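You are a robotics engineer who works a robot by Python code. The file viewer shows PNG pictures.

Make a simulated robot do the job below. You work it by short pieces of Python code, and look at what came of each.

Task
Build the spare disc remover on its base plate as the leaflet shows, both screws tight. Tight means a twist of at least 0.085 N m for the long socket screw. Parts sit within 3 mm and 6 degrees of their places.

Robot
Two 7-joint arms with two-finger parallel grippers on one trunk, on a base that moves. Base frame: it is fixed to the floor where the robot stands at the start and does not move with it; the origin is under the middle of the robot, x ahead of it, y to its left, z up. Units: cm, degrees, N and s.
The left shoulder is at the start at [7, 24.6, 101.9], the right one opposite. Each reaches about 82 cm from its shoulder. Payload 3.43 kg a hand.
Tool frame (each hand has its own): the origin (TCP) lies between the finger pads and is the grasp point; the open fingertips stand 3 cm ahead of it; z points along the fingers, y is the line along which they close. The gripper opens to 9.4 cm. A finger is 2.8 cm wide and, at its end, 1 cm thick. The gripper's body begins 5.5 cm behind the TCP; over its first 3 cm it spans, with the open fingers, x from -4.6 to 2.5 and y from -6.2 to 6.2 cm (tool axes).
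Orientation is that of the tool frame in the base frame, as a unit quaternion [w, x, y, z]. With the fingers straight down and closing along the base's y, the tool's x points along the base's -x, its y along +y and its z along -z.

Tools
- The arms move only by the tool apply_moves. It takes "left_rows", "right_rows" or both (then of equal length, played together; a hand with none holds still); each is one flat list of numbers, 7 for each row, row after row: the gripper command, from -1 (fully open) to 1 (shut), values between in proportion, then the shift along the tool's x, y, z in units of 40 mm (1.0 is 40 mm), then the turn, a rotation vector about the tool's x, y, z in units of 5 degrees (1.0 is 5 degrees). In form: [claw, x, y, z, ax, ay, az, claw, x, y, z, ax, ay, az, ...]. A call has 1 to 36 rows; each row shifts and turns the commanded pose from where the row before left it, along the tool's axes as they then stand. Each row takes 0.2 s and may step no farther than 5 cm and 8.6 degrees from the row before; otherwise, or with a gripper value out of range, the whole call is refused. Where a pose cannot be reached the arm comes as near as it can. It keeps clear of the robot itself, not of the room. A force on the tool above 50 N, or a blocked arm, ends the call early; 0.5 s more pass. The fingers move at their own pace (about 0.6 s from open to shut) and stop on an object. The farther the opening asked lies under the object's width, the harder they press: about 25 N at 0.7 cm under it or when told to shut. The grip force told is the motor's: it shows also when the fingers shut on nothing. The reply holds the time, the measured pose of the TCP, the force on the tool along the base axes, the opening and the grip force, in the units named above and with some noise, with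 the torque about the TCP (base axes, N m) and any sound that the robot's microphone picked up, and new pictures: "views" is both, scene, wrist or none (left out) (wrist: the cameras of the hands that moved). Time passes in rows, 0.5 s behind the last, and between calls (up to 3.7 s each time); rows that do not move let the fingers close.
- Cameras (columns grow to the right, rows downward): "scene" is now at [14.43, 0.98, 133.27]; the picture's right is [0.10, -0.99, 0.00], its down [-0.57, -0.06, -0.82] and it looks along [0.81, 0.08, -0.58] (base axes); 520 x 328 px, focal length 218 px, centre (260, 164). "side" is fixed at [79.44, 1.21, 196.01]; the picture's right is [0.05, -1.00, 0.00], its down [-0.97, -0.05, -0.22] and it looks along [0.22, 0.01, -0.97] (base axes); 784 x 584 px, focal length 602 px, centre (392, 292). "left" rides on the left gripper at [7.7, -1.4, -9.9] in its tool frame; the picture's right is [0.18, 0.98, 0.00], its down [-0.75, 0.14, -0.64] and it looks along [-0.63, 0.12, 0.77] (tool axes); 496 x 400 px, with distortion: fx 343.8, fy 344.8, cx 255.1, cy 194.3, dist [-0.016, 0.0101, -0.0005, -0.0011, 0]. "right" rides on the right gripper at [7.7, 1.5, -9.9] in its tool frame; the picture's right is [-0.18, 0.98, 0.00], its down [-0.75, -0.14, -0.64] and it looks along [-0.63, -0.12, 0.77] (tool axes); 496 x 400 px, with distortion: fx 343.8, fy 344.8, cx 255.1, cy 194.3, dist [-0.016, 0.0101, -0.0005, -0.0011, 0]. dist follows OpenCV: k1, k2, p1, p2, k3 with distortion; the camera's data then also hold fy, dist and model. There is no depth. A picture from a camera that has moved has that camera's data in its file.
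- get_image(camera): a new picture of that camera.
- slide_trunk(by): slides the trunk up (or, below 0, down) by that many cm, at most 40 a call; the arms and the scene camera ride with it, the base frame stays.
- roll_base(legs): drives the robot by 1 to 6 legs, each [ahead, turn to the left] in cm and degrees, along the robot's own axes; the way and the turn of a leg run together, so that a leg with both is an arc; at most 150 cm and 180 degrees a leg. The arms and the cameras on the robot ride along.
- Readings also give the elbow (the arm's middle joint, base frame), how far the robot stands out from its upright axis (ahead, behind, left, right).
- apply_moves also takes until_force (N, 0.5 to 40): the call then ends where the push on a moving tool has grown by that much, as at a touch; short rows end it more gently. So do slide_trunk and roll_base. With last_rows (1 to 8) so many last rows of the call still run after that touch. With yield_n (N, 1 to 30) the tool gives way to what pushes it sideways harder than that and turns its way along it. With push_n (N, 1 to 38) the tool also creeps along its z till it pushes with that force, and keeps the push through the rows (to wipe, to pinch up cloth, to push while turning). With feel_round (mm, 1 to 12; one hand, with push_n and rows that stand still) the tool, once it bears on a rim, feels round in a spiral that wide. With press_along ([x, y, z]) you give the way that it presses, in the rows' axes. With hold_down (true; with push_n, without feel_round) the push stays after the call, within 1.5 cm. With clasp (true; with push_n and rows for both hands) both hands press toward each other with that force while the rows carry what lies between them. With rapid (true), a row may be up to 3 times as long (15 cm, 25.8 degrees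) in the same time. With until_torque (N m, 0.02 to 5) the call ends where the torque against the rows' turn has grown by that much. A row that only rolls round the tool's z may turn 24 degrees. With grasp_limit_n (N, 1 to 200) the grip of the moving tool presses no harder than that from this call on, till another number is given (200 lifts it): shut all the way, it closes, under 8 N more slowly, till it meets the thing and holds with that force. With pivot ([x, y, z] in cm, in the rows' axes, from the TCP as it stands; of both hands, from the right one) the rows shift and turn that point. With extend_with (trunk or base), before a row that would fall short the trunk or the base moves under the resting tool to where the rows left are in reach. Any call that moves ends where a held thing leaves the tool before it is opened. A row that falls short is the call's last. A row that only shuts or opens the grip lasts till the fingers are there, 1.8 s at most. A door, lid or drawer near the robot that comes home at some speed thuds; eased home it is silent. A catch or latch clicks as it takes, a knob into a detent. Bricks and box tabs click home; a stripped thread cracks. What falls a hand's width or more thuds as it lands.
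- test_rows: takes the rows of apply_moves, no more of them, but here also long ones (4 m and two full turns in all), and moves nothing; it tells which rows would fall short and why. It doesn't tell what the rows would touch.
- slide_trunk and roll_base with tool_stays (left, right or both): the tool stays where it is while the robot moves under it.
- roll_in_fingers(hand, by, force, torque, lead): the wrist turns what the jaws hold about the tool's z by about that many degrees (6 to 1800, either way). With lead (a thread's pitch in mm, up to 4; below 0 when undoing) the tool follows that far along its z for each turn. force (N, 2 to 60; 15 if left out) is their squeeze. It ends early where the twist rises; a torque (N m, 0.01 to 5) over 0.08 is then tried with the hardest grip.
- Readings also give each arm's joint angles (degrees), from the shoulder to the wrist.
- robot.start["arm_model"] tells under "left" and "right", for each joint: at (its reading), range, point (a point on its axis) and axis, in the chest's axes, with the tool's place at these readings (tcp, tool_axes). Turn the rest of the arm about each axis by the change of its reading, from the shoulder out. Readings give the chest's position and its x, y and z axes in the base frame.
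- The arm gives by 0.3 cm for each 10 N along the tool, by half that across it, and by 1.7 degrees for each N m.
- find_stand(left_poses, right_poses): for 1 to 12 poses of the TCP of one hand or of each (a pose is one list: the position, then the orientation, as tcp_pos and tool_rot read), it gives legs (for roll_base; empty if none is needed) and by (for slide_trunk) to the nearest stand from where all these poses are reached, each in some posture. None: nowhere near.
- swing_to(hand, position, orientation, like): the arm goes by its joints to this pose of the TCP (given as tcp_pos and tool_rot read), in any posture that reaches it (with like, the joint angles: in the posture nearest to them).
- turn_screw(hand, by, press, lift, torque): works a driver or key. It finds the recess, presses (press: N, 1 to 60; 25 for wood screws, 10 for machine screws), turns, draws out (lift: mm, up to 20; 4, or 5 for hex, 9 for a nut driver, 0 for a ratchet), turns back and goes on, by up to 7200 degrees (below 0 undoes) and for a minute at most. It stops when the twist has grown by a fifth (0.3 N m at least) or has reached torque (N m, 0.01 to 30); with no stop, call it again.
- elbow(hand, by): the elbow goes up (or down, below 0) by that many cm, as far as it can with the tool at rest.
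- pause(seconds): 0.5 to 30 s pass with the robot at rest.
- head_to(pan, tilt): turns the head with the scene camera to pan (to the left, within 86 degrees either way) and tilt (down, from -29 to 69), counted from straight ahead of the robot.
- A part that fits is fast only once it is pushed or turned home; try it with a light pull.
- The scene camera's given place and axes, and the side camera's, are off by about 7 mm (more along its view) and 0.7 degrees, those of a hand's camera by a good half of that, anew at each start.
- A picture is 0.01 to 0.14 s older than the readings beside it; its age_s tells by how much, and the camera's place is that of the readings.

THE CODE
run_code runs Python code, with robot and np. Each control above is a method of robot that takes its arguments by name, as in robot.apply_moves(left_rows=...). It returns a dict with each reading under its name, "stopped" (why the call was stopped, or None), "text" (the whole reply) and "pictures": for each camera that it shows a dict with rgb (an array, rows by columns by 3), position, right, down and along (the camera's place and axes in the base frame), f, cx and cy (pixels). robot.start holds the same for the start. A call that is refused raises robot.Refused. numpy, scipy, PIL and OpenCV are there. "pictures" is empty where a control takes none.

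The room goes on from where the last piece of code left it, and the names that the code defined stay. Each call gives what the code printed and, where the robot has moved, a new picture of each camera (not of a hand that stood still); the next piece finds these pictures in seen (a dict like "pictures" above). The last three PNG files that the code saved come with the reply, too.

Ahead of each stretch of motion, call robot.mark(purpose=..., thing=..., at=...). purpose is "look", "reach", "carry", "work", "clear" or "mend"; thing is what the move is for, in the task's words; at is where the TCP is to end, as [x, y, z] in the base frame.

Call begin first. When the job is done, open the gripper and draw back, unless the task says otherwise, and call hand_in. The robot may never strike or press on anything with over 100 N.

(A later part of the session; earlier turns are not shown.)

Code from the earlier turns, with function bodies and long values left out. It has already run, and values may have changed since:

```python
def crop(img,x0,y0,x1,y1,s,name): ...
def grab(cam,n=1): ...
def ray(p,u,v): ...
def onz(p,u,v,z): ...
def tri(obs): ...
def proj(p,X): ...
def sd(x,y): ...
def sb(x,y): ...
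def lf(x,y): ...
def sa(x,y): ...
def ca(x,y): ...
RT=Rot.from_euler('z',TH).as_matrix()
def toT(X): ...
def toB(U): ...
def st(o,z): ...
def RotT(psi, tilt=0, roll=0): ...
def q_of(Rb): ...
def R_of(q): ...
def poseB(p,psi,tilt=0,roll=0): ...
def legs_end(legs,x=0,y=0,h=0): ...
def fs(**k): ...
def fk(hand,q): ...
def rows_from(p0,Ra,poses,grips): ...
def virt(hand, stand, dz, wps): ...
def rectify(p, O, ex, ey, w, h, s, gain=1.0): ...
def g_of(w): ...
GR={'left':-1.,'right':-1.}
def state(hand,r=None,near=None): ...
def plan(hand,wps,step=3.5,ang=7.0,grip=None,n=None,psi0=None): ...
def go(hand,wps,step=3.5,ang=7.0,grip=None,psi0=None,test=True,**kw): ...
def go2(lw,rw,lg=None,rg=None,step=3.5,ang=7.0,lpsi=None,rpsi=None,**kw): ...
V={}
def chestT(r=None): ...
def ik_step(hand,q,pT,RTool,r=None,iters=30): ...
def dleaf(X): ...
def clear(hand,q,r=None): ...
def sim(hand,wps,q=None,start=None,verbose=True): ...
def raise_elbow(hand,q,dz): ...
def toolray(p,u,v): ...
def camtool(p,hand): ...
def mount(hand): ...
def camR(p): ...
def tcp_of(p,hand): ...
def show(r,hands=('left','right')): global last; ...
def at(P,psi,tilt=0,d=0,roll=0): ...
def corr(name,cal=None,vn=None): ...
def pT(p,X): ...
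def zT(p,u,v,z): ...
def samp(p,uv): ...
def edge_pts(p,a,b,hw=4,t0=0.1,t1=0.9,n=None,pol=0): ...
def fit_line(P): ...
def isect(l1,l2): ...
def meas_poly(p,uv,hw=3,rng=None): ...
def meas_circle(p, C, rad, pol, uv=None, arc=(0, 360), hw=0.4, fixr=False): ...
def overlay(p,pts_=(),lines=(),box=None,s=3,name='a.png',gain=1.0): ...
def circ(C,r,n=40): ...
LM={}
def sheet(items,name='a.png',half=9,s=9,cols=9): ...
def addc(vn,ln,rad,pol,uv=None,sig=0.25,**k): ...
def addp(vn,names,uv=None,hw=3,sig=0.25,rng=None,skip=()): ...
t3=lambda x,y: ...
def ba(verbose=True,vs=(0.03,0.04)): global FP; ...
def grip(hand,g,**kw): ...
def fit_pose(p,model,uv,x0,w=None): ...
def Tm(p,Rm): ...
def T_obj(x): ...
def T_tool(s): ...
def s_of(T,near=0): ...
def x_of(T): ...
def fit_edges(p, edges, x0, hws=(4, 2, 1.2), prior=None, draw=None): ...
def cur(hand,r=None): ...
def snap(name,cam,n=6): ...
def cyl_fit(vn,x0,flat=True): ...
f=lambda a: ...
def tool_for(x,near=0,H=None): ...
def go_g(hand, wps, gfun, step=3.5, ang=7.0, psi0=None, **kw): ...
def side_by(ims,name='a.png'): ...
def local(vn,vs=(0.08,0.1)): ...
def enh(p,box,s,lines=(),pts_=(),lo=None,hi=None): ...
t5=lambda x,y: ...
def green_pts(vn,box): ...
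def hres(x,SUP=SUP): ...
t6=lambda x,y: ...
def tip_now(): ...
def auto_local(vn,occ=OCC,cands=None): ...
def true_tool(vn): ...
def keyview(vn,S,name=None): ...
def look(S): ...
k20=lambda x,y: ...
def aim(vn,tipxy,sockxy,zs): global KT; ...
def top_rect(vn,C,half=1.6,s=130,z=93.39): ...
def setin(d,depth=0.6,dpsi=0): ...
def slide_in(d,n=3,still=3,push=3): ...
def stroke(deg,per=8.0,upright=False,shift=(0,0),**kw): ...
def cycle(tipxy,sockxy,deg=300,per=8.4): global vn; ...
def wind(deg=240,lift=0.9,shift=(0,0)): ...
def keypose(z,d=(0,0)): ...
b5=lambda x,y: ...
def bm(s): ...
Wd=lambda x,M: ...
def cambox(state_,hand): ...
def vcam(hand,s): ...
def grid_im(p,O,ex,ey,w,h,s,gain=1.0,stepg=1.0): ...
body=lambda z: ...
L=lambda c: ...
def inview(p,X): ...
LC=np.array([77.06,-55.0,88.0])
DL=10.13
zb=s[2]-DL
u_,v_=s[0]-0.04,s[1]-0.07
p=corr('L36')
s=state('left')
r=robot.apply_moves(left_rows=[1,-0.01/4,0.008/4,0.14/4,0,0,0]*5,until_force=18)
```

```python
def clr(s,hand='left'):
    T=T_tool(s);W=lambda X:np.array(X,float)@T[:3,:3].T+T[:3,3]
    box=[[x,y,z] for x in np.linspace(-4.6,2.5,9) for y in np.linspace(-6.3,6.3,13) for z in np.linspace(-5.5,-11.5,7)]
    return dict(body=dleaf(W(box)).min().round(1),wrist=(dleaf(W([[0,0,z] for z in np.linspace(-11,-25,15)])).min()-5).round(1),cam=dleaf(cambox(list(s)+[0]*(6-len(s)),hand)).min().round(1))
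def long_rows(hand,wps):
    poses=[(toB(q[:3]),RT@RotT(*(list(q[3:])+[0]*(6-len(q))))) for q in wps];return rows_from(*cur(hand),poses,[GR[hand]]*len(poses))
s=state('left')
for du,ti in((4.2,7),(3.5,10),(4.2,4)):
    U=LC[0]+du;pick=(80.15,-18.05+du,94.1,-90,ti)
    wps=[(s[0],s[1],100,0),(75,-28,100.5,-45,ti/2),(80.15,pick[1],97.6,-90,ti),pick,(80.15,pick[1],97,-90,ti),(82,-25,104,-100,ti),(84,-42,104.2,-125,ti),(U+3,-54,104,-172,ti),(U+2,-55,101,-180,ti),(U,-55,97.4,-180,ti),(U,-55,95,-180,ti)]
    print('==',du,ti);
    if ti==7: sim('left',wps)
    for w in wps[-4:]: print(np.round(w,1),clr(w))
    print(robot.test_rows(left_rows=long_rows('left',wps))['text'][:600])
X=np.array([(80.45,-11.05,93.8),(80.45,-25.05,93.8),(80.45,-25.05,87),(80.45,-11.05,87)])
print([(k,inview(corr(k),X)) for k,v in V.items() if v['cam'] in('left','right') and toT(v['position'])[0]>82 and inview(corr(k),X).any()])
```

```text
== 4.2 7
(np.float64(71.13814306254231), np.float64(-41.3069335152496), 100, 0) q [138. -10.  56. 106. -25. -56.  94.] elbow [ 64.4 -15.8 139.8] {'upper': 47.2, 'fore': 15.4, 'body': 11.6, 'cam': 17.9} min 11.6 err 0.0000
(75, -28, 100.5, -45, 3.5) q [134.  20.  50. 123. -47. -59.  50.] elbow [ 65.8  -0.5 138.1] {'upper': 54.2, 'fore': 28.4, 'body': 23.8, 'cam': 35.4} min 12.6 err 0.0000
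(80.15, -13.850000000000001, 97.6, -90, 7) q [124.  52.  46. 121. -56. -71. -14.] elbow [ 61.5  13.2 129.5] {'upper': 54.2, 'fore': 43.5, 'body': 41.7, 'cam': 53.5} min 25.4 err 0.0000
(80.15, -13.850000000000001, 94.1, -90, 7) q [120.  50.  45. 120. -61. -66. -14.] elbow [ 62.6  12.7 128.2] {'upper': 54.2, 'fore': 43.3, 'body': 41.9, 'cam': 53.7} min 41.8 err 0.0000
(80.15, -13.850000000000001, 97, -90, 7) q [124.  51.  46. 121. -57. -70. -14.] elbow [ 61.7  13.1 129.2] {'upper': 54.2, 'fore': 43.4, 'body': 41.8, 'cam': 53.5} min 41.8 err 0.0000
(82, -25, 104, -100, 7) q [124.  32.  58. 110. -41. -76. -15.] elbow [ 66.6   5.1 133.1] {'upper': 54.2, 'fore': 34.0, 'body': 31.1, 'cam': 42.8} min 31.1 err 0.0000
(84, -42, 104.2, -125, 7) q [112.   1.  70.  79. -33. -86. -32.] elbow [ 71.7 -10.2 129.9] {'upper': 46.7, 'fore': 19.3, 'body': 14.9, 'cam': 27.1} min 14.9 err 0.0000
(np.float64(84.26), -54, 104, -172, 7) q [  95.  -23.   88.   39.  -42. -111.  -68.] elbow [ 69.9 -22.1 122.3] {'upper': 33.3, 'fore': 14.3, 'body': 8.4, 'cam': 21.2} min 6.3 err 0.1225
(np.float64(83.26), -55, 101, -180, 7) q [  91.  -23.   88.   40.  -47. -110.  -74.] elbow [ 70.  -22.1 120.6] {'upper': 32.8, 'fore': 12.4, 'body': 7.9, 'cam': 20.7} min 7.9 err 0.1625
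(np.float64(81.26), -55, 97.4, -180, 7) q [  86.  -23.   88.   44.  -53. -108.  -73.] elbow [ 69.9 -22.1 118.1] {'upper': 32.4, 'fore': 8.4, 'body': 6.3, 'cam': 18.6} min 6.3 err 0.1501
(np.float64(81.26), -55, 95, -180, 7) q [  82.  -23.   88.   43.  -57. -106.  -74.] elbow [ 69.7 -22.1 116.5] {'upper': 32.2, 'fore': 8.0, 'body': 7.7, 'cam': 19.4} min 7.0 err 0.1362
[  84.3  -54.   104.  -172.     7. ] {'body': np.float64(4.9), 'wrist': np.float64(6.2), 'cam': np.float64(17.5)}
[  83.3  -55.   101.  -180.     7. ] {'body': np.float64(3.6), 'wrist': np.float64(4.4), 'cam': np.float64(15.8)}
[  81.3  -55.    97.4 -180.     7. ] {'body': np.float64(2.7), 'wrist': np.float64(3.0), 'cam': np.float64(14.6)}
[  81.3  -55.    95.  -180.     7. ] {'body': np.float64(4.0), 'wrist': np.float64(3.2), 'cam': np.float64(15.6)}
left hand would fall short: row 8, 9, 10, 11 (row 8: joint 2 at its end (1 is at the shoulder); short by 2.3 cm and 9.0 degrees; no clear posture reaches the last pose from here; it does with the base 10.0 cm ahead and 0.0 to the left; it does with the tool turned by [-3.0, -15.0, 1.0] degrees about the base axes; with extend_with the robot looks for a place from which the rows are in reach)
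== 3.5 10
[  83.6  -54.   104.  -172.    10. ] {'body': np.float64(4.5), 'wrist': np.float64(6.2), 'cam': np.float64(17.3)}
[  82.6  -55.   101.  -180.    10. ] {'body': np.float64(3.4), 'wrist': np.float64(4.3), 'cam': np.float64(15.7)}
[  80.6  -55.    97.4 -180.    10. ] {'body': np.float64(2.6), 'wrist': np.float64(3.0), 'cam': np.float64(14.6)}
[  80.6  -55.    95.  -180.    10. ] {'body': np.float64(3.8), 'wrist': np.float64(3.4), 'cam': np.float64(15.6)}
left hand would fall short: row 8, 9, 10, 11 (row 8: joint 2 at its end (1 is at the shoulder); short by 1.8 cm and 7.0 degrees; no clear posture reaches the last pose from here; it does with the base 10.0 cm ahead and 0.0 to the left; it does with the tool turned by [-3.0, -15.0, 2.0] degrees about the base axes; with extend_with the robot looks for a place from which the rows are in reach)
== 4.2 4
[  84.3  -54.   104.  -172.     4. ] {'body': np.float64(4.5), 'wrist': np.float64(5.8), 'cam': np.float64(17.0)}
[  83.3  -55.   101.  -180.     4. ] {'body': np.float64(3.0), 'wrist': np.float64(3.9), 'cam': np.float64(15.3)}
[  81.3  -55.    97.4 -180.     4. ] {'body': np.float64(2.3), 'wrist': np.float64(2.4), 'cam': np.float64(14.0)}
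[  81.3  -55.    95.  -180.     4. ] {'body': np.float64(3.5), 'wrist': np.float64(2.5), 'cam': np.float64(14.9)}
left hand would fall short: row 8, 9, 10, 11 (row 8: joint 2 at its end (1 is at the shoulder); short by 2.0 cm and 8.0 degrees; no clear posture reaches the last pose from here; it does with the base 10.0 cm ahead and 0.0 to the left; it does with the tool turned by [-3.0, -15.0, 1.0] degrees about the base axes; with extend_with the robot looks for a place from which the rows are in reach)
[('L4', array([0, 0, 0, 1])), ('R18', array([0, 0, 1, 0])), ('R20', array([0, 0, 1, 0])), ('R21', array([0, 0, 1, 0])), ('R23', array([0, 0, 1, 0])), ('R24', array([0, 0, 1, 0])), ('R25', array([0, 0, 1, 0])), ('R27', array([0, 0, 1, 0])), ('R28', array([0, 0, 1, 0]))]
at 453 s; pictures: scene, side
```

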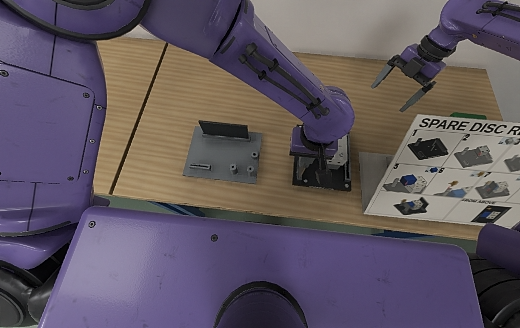

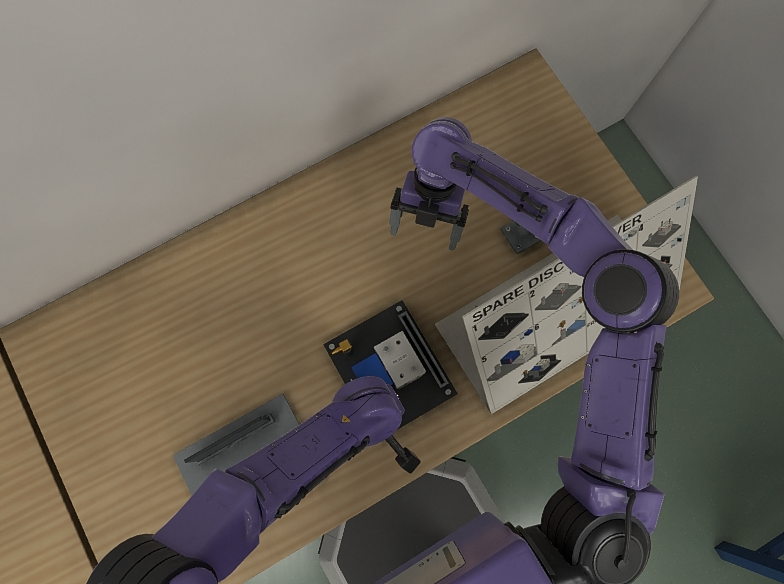

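```python
for du,ti in((4.2,7),(3.5,12)):
    U=LC[0]+du;pick=(80.15,-18.05-du,94.1,90,ti)
    wps=[(92,-55,101,125,15),(85,-35,101,100,ti),(80.15,pick[1],97.6,90,ti),pick,(80.15,pick[1],97,90,ti),(82,-30,104,95,ti),(86,-45,104.2,120,ti),(U+4,-54,104,172,ti),(U+2,-55,101,180,ti),(U,-55,97.4,180,ti),(U,-55,95,180,ti)]
    print('==',du,ti);sim('right',wps)
    for w in wps[-4:]: print(np.round(w,1),clr(w,'right'))
print(robot.start['arm_model']['right']['range'])
side_by([overlay(V[n],s=1.4,name=None,gain=1.6) for n in('L4','L5')],'a.png')
```

```text
== 4.2 7
(92, -55, 101, 125, 15) q [123.  36.  39.  85. -20. -80. -77.] elbow [ 66.8 -73.  131.5] {'upper': 15.9, 'fore': 10.4, 'body': 9.5, 'cam': 18.7} min 8.1 err 0.0000
(85, -35, 101, 100, 7) q [133.   7.  40.  99. -21. -57. -34.] elbow [ 67.7 -59.2 138.1] {'upper': 20.0, 'fore': 16.2, 'body': 19.8, 'cam': 14.6} min 9.6 err 0.0000
(80.15, -22.25, 97.6, 90, 7) q [131. -14.  45.  90. -16. -50. -15.] elbow [ 67.1 -48.2 136.4] {'upper': 20.6, 'fore': 21.9, 'body': 33.4, 'cam': 25.3} min 15.6 err 0.0000
(80.15, -22.25, 94.1, 90, 7) q [127. -17.  42.  89. -18. -46. -16.] elbow [ 67.9 -47.2 134.5] {'upper': 19.6, 'fore': 20.7, 'body': 33.5, 'cam': 25.6} min 19.6 err 0.0000
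(80.15, -22.25, 97, 90, 7) q [130. -15.  44.  90. -16. -49. -15.] elbow [ 67.2 -48.1 136.1] {'upper': 20.4, 'fore': 21.7, 'body': 33.4, 'cam': 25.4} min 20.0 err 0.0000
(82, -30, 104, 95, 7) q [138.   2.  45.  99. -16. -58. -24.] elbow [ 66.  -56.1 140.1] {'upper': 21.8, 'fore': 20.9, 'body': 25.2, 'cam': 17.9} min 17.9 err 0.0000
(86, -45, 104.2, 120, 7) q [135.  26.  40. 103. -25. -70. -55.] elbow [ 65.6 -68.4 137.4] {'upper': 20.5, 'fore': 12.9, 'body': 10.0, 'cam': 12.0} min 10.0 err 0.0000
(np.float64(85.26), -54, 104, 172, 7) q [ 131.   43.   44.  105.  -33.  -88. -102.] elbow [ 63.7 -75.5 133.3] {'upper': 18.8, 'fore': 10.2, 'body': 4.5, 'cam': 16.6} min 4.2 err 0.0000
(np.float64(83.26), -55, 101, 180, 7) q [ 129.   46.   44.  110.  -39.  -85. -108.] elbow [ 63.2 -77.  131.8] {'upper': 17.9, 'fore': 7.0, 'body': 3.6, 'cam': 14.9} min 3.6 err 0.0000
(np.float64(81.26), -55, 97.4, 180, 7) q [ 126.   48.   42.  114.  -46.  -80. -106.] elbow [ 63.3 -77.6 130.6] {'upper': 16.8, 'fore': 3.3, 'body': 3.1, 'cam': 13.6} min 3.1 err 0.0000
(np.float64(81.26), -55, 95, 180, 7) q [ 123.   47.   41.  114.  -50.  -77. -107.] elbow [ 64.1 -77.3 129.6] {'upper': 15.6, 'fore': 1.7, 'body': 4.4, 'cam': 14.5} min 1.7 err 0.0000
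[ 85.3 -54.  104.  172.    7. ] {'body': np.float64(4.4), 'wrist': np.float64(6.9), 'cam': np.float64(16.5)}
[ 83.3 -55.  101.  180.    7. ] {'body': np.float64(3.6), 'wrist': np.float64(4.4), 'cam': np.float64(14.8)}
[ 81.3 -55.   97.4 180.    7. ] {'body': np.float64(2.7), 'wrist': np.float64(3.0), 'cam': np.float64(13.6)}
[ 81.3 -55.   95.  180.    7. ] {'body': np.float64(4.0), 'wrist': np.float64(3.2), 'cam': np.float64(14.6)}
== 3.5 12
(92, -55, 101, 125, 15) q [123.  36.  39.  85. -20. -80. -77.] elbow [ 66.8 -73.  131.5] {'upper': 15.9, 'fore': 10.4, 'body': 9.5, 'cam': 18.7} min 8.1 err 0.0000
(85, -35, 101, 100, 12) q [132.  11.  41. 100. -21. -54. -37.] elbow [ 68.  -61.1 137.5] {'upper': 19.5, 'fore': 14.9, 'body': 19.0, 'cam': 14.1} min 9.6 err 0.0000
(80.15, -21.55, 97.6, 90, 12) q [130. -12.  45.  92. -17. -45. -18.] elbow [ 67.5 -49.2 136.3] {'upper': 20.2, 'fore': 21.1, 'body': 33.3, 'cam': 25.3} min 15.1 err 0.0000
(80.15, -21.55, 94.1, 90, 12) q [126. -15.  42.  90. -19. -40. -19.] elbow [ 68.4 -48.2 134.5] {'upper': 19.1, 'fore': 19.8, 'body': 33.3, 'cam': 25.6} min 19.1 err 0.0000
(80.15, -21.55, 97, 90, 12) q [129. -13.  45.  91. -17. -44. -19.] elbow [ 67.7 -49.1 136. ] {'upper': 20.0, 'fore': 20.9, 'body': 33.3, 'cam': 25.3} min 19.6 err 0.0000
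(82, -30, 104, 95, 12) q [137.   5.  45. 101. -16. -53. -27.] elbow [ 66.3 -57.9 139.8] {'upper': 21.4, 'fore': 19.5, 'body': 24.4, 'cam': 17.0} min 17.0 err 0.0000
(86, -45, 104.2, 120, 12) q [133.  29.  41. 102. -22. -71. -58.] elbow [ 65.8 -69.7 136.3] {'upper': 19.8, 'fore': 12.2, 'body': 9.8, 'cam': 12.1} min 9.8 err 0.0000
(np.float64(84.56), -54, 104, 172, 12) q [ 129.   42.   46.  103.  -28.  -93. -102.] elbow [ 64.2 -75.4 132.7] {'upper': 18.1, 'fore': 10.3, 'body': 4.3, 'cam': 16.6} min 4.0 err 0.0000
(np.float64(82.56), -55, 101, 180, 12) q [ 127.   46.   45.  108.  -34.  -91. -107.] elbow [ 63.8 -76.8 131.3] {'upper': 17.2, 'fore': 7.1, 'body': 3.9, 'cam': 15.1} min 3.9 err 0.0000
(np.float64(80.56), -55, 97.4, 180, 12) q [ 124.   48.   43.  112.  -41.  -85. -106.] elbow [ 63.8 -77.4 130. ] {'upper': 16.1, 'fore': 3.6, 'body': 3.2, 'cam': 14.0} min 3.2 err 0.0000
(np.float64(80.56), -55, 95, 180, 12) q [ 120.   47.   43.  111.  -44.  -82. -107.] elbow [ 64.6 -77.2 129. ] {'upper': 14.8, 'fore': 2.0, 'body': 4.5, 'cam': 15.0} min 2.0 err 0.0000
[ 84.6 -54.  104.  172.   12. ] {'body': np.float64(4.2), 'wrist': np.float64(7.0), 'cam': np.float64(16.5)}
[ 82.6 -55.  101.  180.   12. ] {'body': np.float64(3.7), 'wrist': np.float64(4.6), 'cam': np.float64(15.0)}
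[ 80.6 -55.   97.4 180.   12. ] {'body': np.float64(2.9), 'wrist': np.float64(3.4), 'cam': np.float64(14.0)}
[ 80.6 -55.   95.  180.   12. ] {'body': np.float64(4.1), 'wrist': np.float64(3.8), 'cam': np.float64(15.1)}
[[-66.0, 170.0], [-23.0, 147.0], [-147.0, 147.0], [2.0, 144.0], [-164.0, 164.0], [-164.0, 164.0], [-172.0, 172.0]]
at 453 s; pictures: a.png
```

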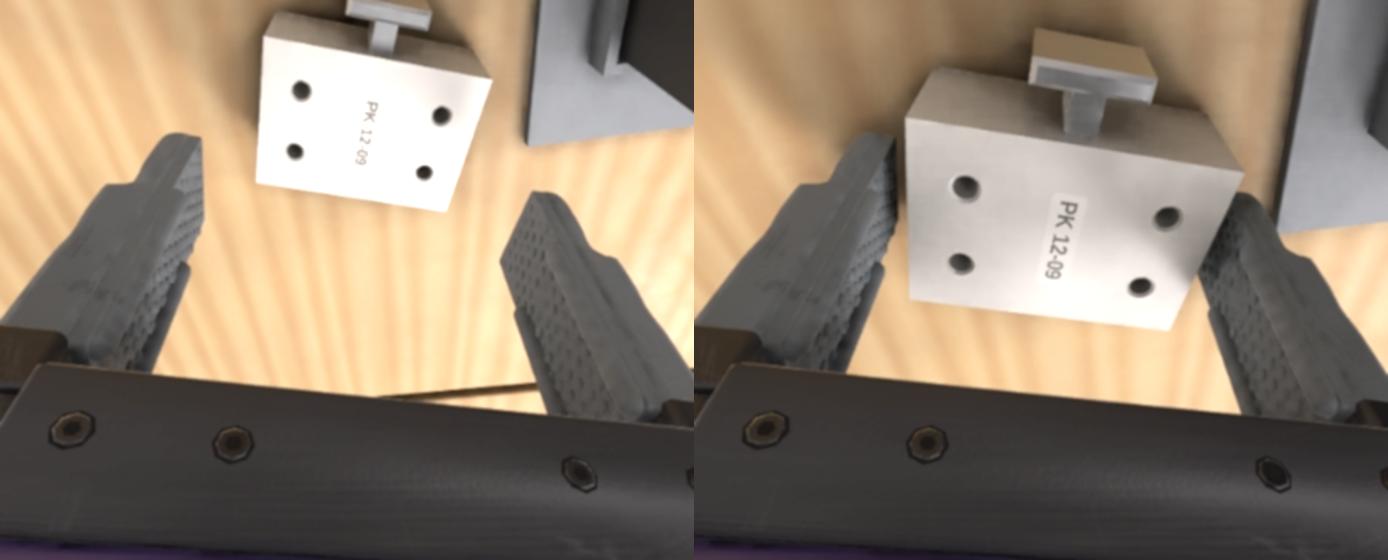

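```python
s=state('left');fin=(87,0,103,-105,15)
wps=[(s[0],s[1],100.2,0),(74,-34,103,-12,2),fin]
sim('left',wps)
robot.mark(purpose='clear',thing='grey L-shaped plate',at=list(toB(fin[:3])))
r=grip('left',g_of(2.4))
r=go('left',wps,step=3.5,psi0=0)
snap('L38','left',10);snap('S14','side',8);snap('C14','scene',8);snap('R73','right',8)
overlay(V['L38'],s=2.5,name='a.png',gain=1.5)
side_by([grid_im(corr('S14'),(88,-38,96.1),(0,-1,0),(-1,0,0),20,22,35,1.8),enh(corr('C14'),(280,105,370,200),8)],'b.png')
```

```text
(np.float64(71.13814306254231), np.float64(-41.3069335152496), 100.2, 0) q [138. -10.  56. 106. -25. -56.  94.] elbow [ 64.4 -15.7 139.8] {'upper': 47.3, 'fore': 15.5, 'body': 11.6, 'cam': 18.0} min 11.6 err 0.0000
(74, -34, 103, -12, 2) q [140.   5.  53. 115. -31. -59.  80.] elbow [ 64.3  -7.9 141.3] {'upper': 52.9, 'fore': 22.9, 'body': 18.2, 'cam': 25.7} min 12.9 err 0.0000
(87, 0, 103, -105, 15) q [124.  64.  50.  97. -34. -92. -54.] elbow [ 57.4  16.8 126.6] {'upper': 54.2, 'fore': 61.2, 'body': 57.2, 'cam': 69.6} min 19.8 err 0.0000
t 453.8 stopped: None chest z 120.07
  left cam-pose [ 71.034 -41.334  96.391  -0.109  -0.114  -0.232] read [ 71.016 -41.372  96.41 ] F [ 0.253 -0.525 -0.4  ] M [-0.017  0.011  0.02 ] w 2.36 g 0.0
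     q [134.9, -13.7, 52.7, 105.6, -28.9, -50.3, 94.1] elbow [ 65.082 -17.566 138.32 ] {'upper': 45.0, 'fore': 14.5, 'body': 11.6, 'cam': 17.0}
  extra {'left_mean force': [-0.16, 0.62, 0.43], 'right_mean force': [0.05, 0.02, 0.17], "left joints allow a turn about the tool's z of": [310.0, -10.0]}
t 457.9 stopped: None chest z 120.05
  left cam-pose [  87.068    0.078  103.32  -105.153   14.618    0.014] read [ 87.084   0.046 103.39 ] F [ 0.034 -0.86   0.6  ] M [-0.022  0.003 -0.01 ] w 2.36 g 0.1
     q [125.8, 63.2, 48.0, 97.2, -33.7, -91.7, -54.8] elbow [ 57.305  16.604 127.25 ] {'upper': 54.1, 'fore': 61.1, 'body': 57.1, 'cam': 69.5}
  extra {"left joints allow a turn about the tool's z of": [120.0, -290.0]}
at 458 s; pictures: scene, left, side, a.png, b.png
```

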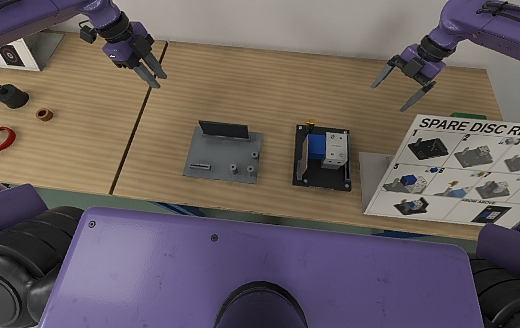

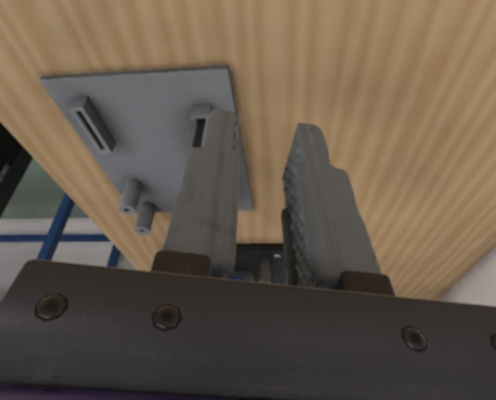

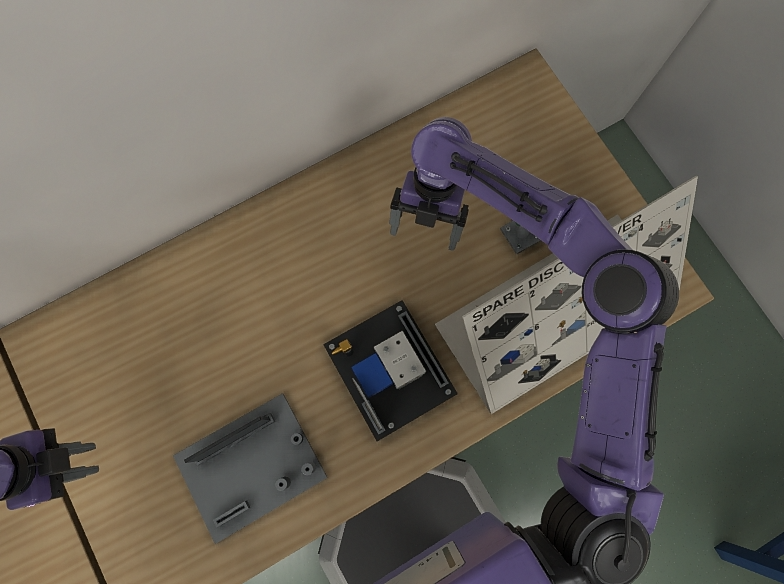

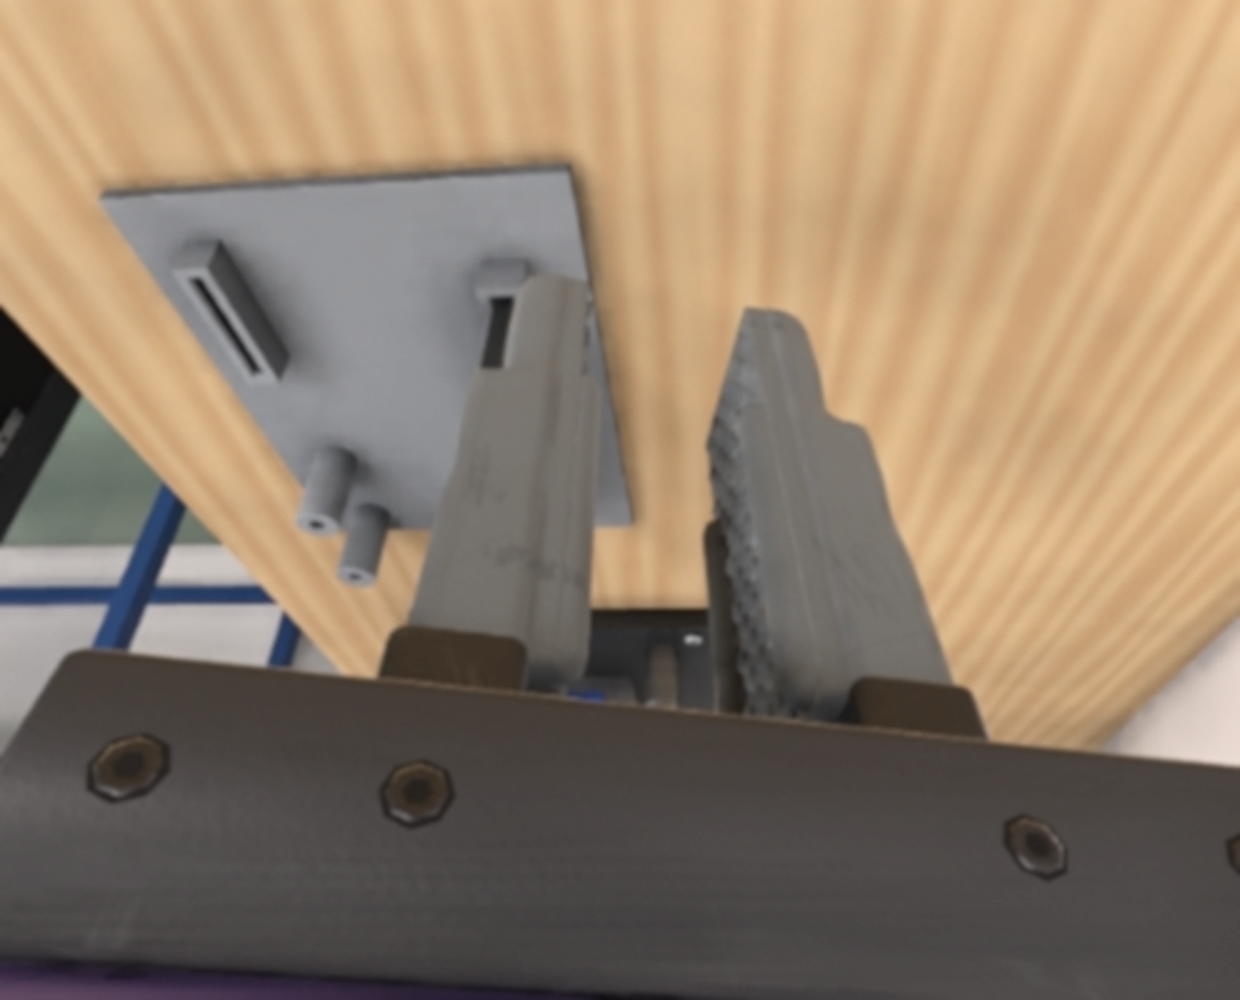

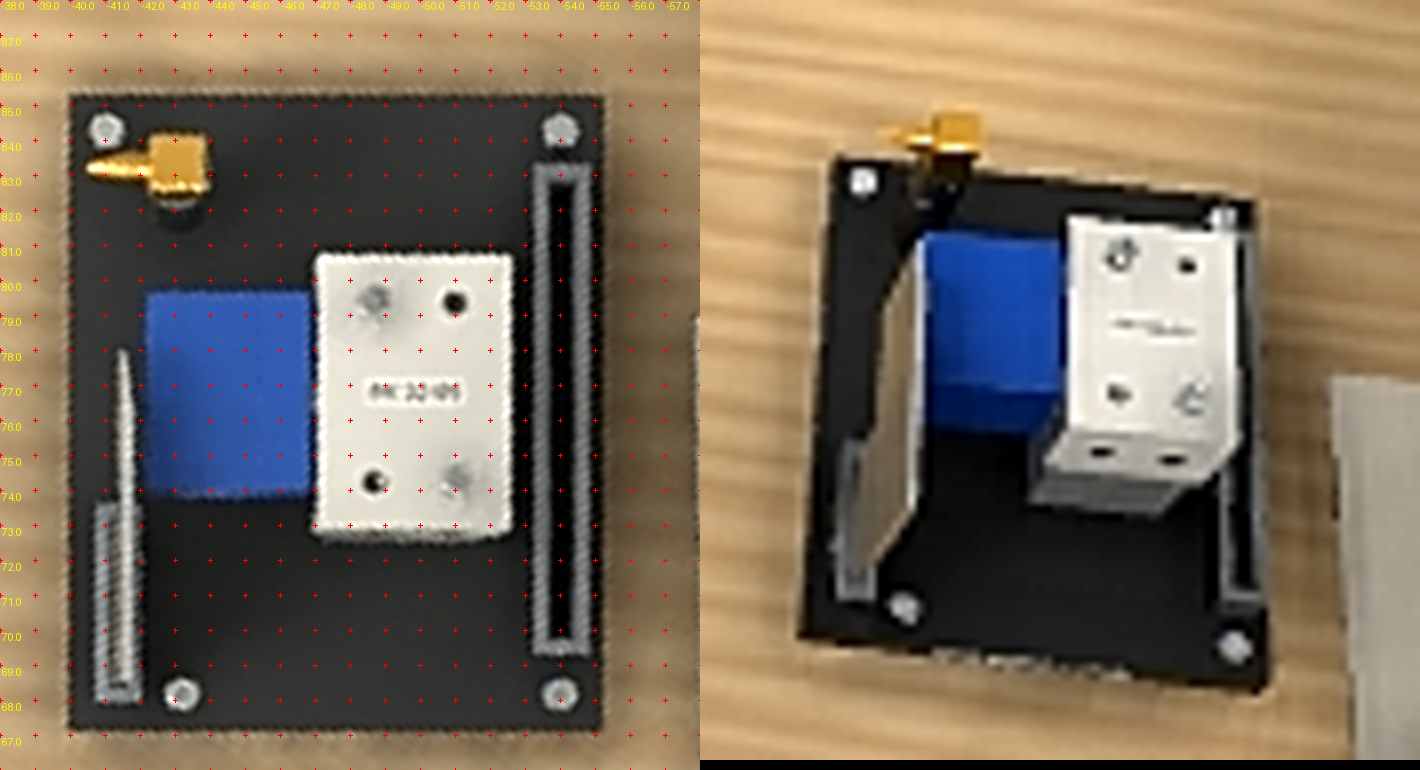

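```python
DU,TI=4.4,7
hov=(80.15,-18.05-DU,97.8,90,TI)
robot.mark(purpose='reach',thing='black plate',at=list(toB([hov[0],hov[1],94.5])))
r=go('right',[(92,-55,100.5,125,15),(84,-33,100.8,98,8),hov],step=3.5,grip=g_of(3.0),psi0=135)
snap('R74','right',10);p=corr('R74')
overlay(p,s=2.5,name='a.png',gain=1.3)
side_by([grid_im(p,(82,-26.5,87.05),(-1,0,0),(0,1,0),4,17,60,1.6),grid_im(p,(82,-26.5,93.8),(-1,0,0),(0,1,0),4,17,60,1.9),grid_im(corr('S14'),(82,-26.5,93.8),(-1,0,0),(0,1,0),4,17,60,1.9),grid_im(corr('L32'),(82,-26.5,93.8),(-1,0,0),(0,1,0),4,17,60,1.9),grid_im(corr('L35'),(82,-26.5,93.8),(-1,0,0),(0,1,0),4,17,60,1.9)],'b.png')
```

```text
t 461.4 stopped: None chest z 120.16
  right cam-pose [ 80.104 -22.405  97.853  89.854   6.829   0.248] read [ 80.07  -22.434  97.74 ] F [-0.867  1.048 -1.2  ] M [-0.025  0.016 -0.01 ] w 2.98 g 0.1
     q [131.3, -14.2, 44.5, 90.6, -15.2, -50.1, -15.6] elbow [ 66.912 -48.093 136.76 ] {'upper': 20.8, 'fore': 22.2, 'body': 33.4, 'cam': 25.2}
  extra {"right joints allow a turn about the tool's z of": [10.0, -190.0]}
at 461 s; pictures: scene, right, side, a.png, b.png
```

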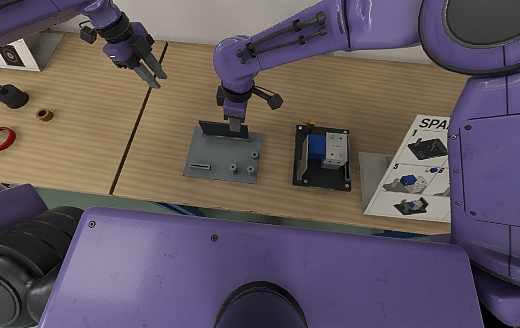

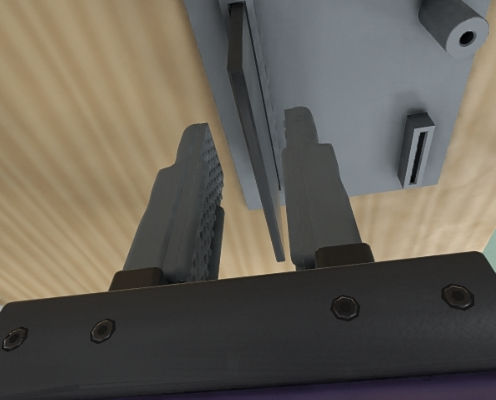

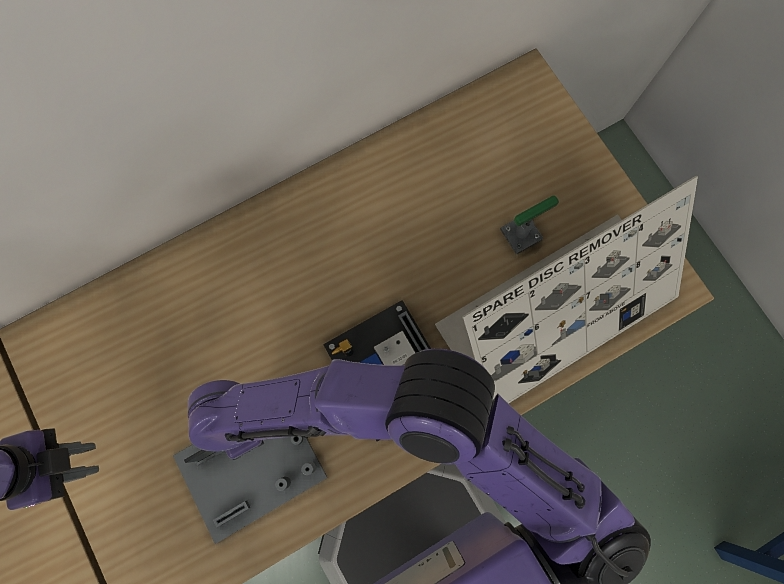

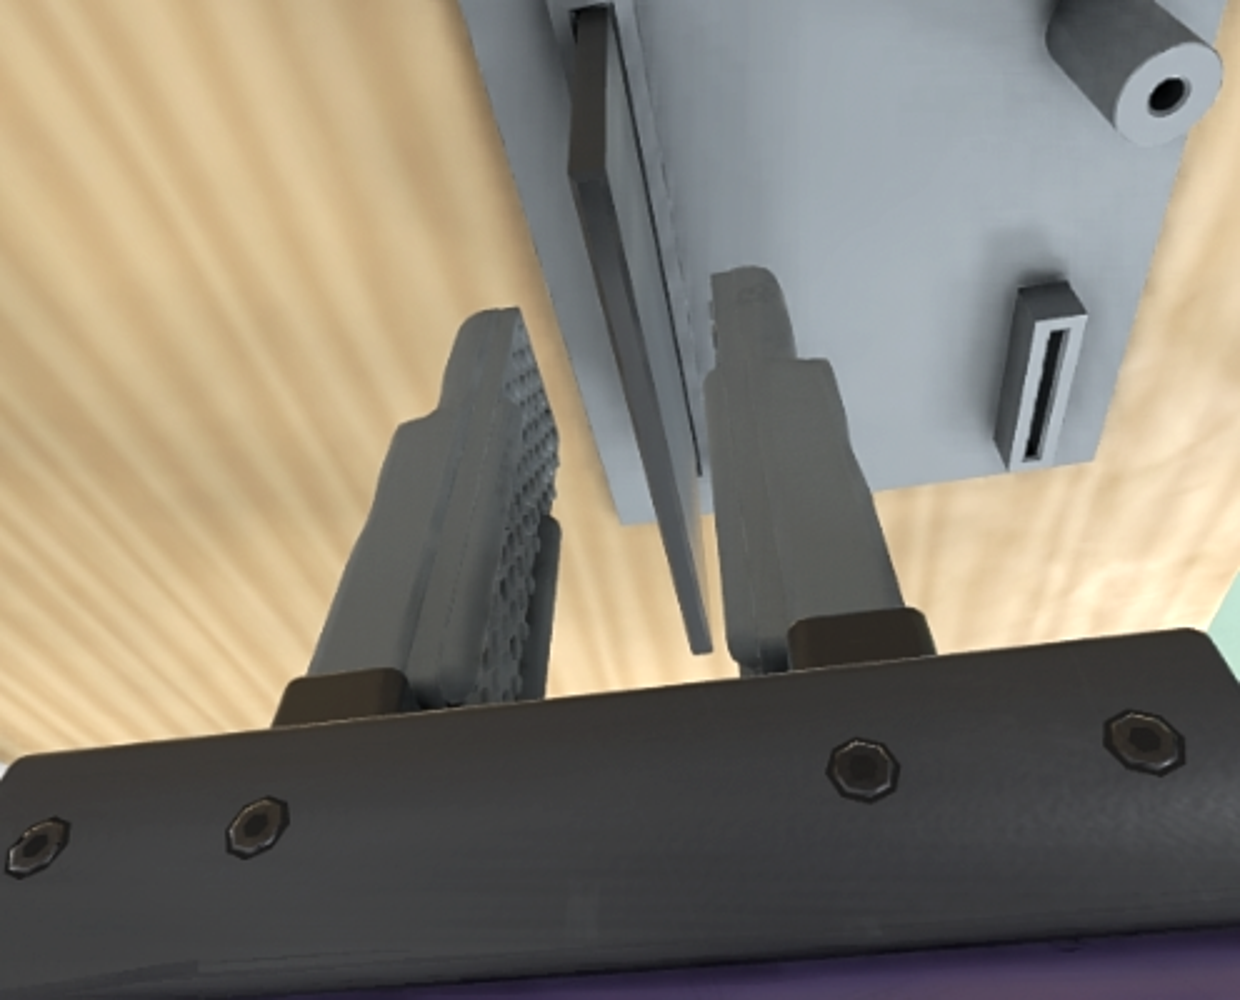

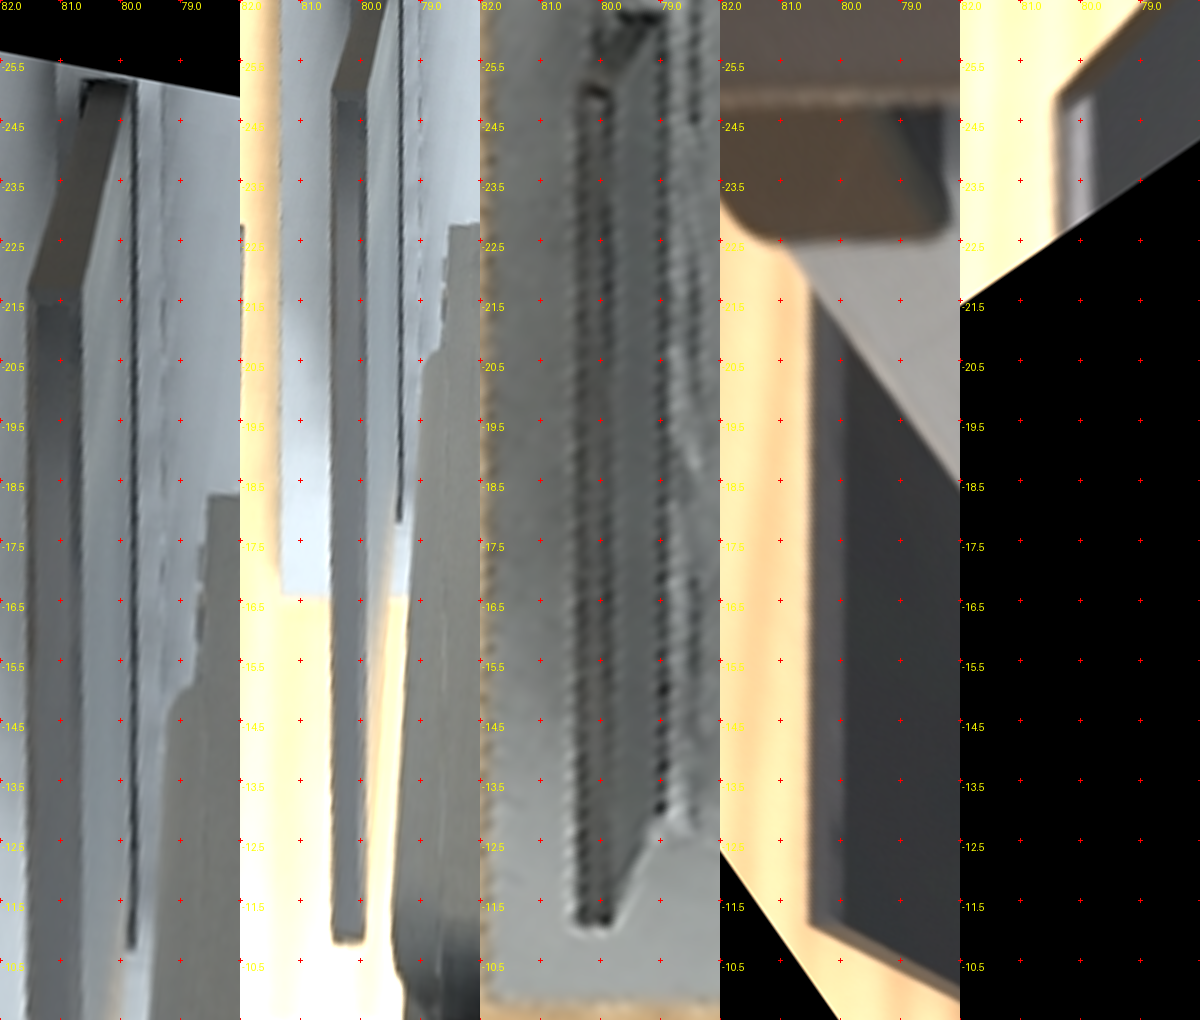

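```python
r=go('right',[(80.18,-22.3,94.5,90,7,0)],step=1.2)
snap('R75','right',8)
r=grip('right',1.0)
snap('R76','right',8)
side_by([grid_im(corr(n),(82,-26.5,z),(-1,0,0),(0,1,0),3.5,10,90,1.7,.5) for n in('R75','R76') for z in(87.05,93.9)],'a.png')
```

```text
t 462.7 stopped: None chest z 120.31
  right cam-pose [ 80.096 -22.363  94.446  89.881   6.873  -0.212] read [ 80.048 -22.359  94.43 ] F [ 0.136  0.389 -0.3  ] M [-0.008  0.005  0.   ] w 2.98 g 0.1
     q [125.7, -14.8, 43.7, 89.5, -22.6, -46.9, -12.7] elbow [ 68.236 -48.173 134.67 ] {'upper': 19.3, 'fore': 20.2, 'body': 33.3, 'cam': 25.4}
  extra {"right joints allow a turn about the tool's z of": [20.0, -190.0]}
t 463.3 stopped: None chest z 120.3
  right cam-pose [ 80.111 -22.299  94.609  90.423   6.837  -0.286] read [ 80.108 -22.267  94.63 ] F [0.525 0.253 3.9  ] M [-0.023  0.075 -0.06 ] w 0.57 g 25.1
     q [125.7, -14.7, 43.9, 89.4, -22.6, -47.2, -13.0] elbow [ 68.236 -48.173 134.67 ] {'upper': 19.3, 'fore': 20.2, 'body': 33.3, 'cam': 25.5}
  extra {'left_mean force': [-0.13, 0.19, -0.11], 'right_mean force': [0.28, -0.2, 2.39], "right joints allow a turn about the tool's z of": [20.0, -190.0]}
at 463 s; pictures: scene, right, side, a.png
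```

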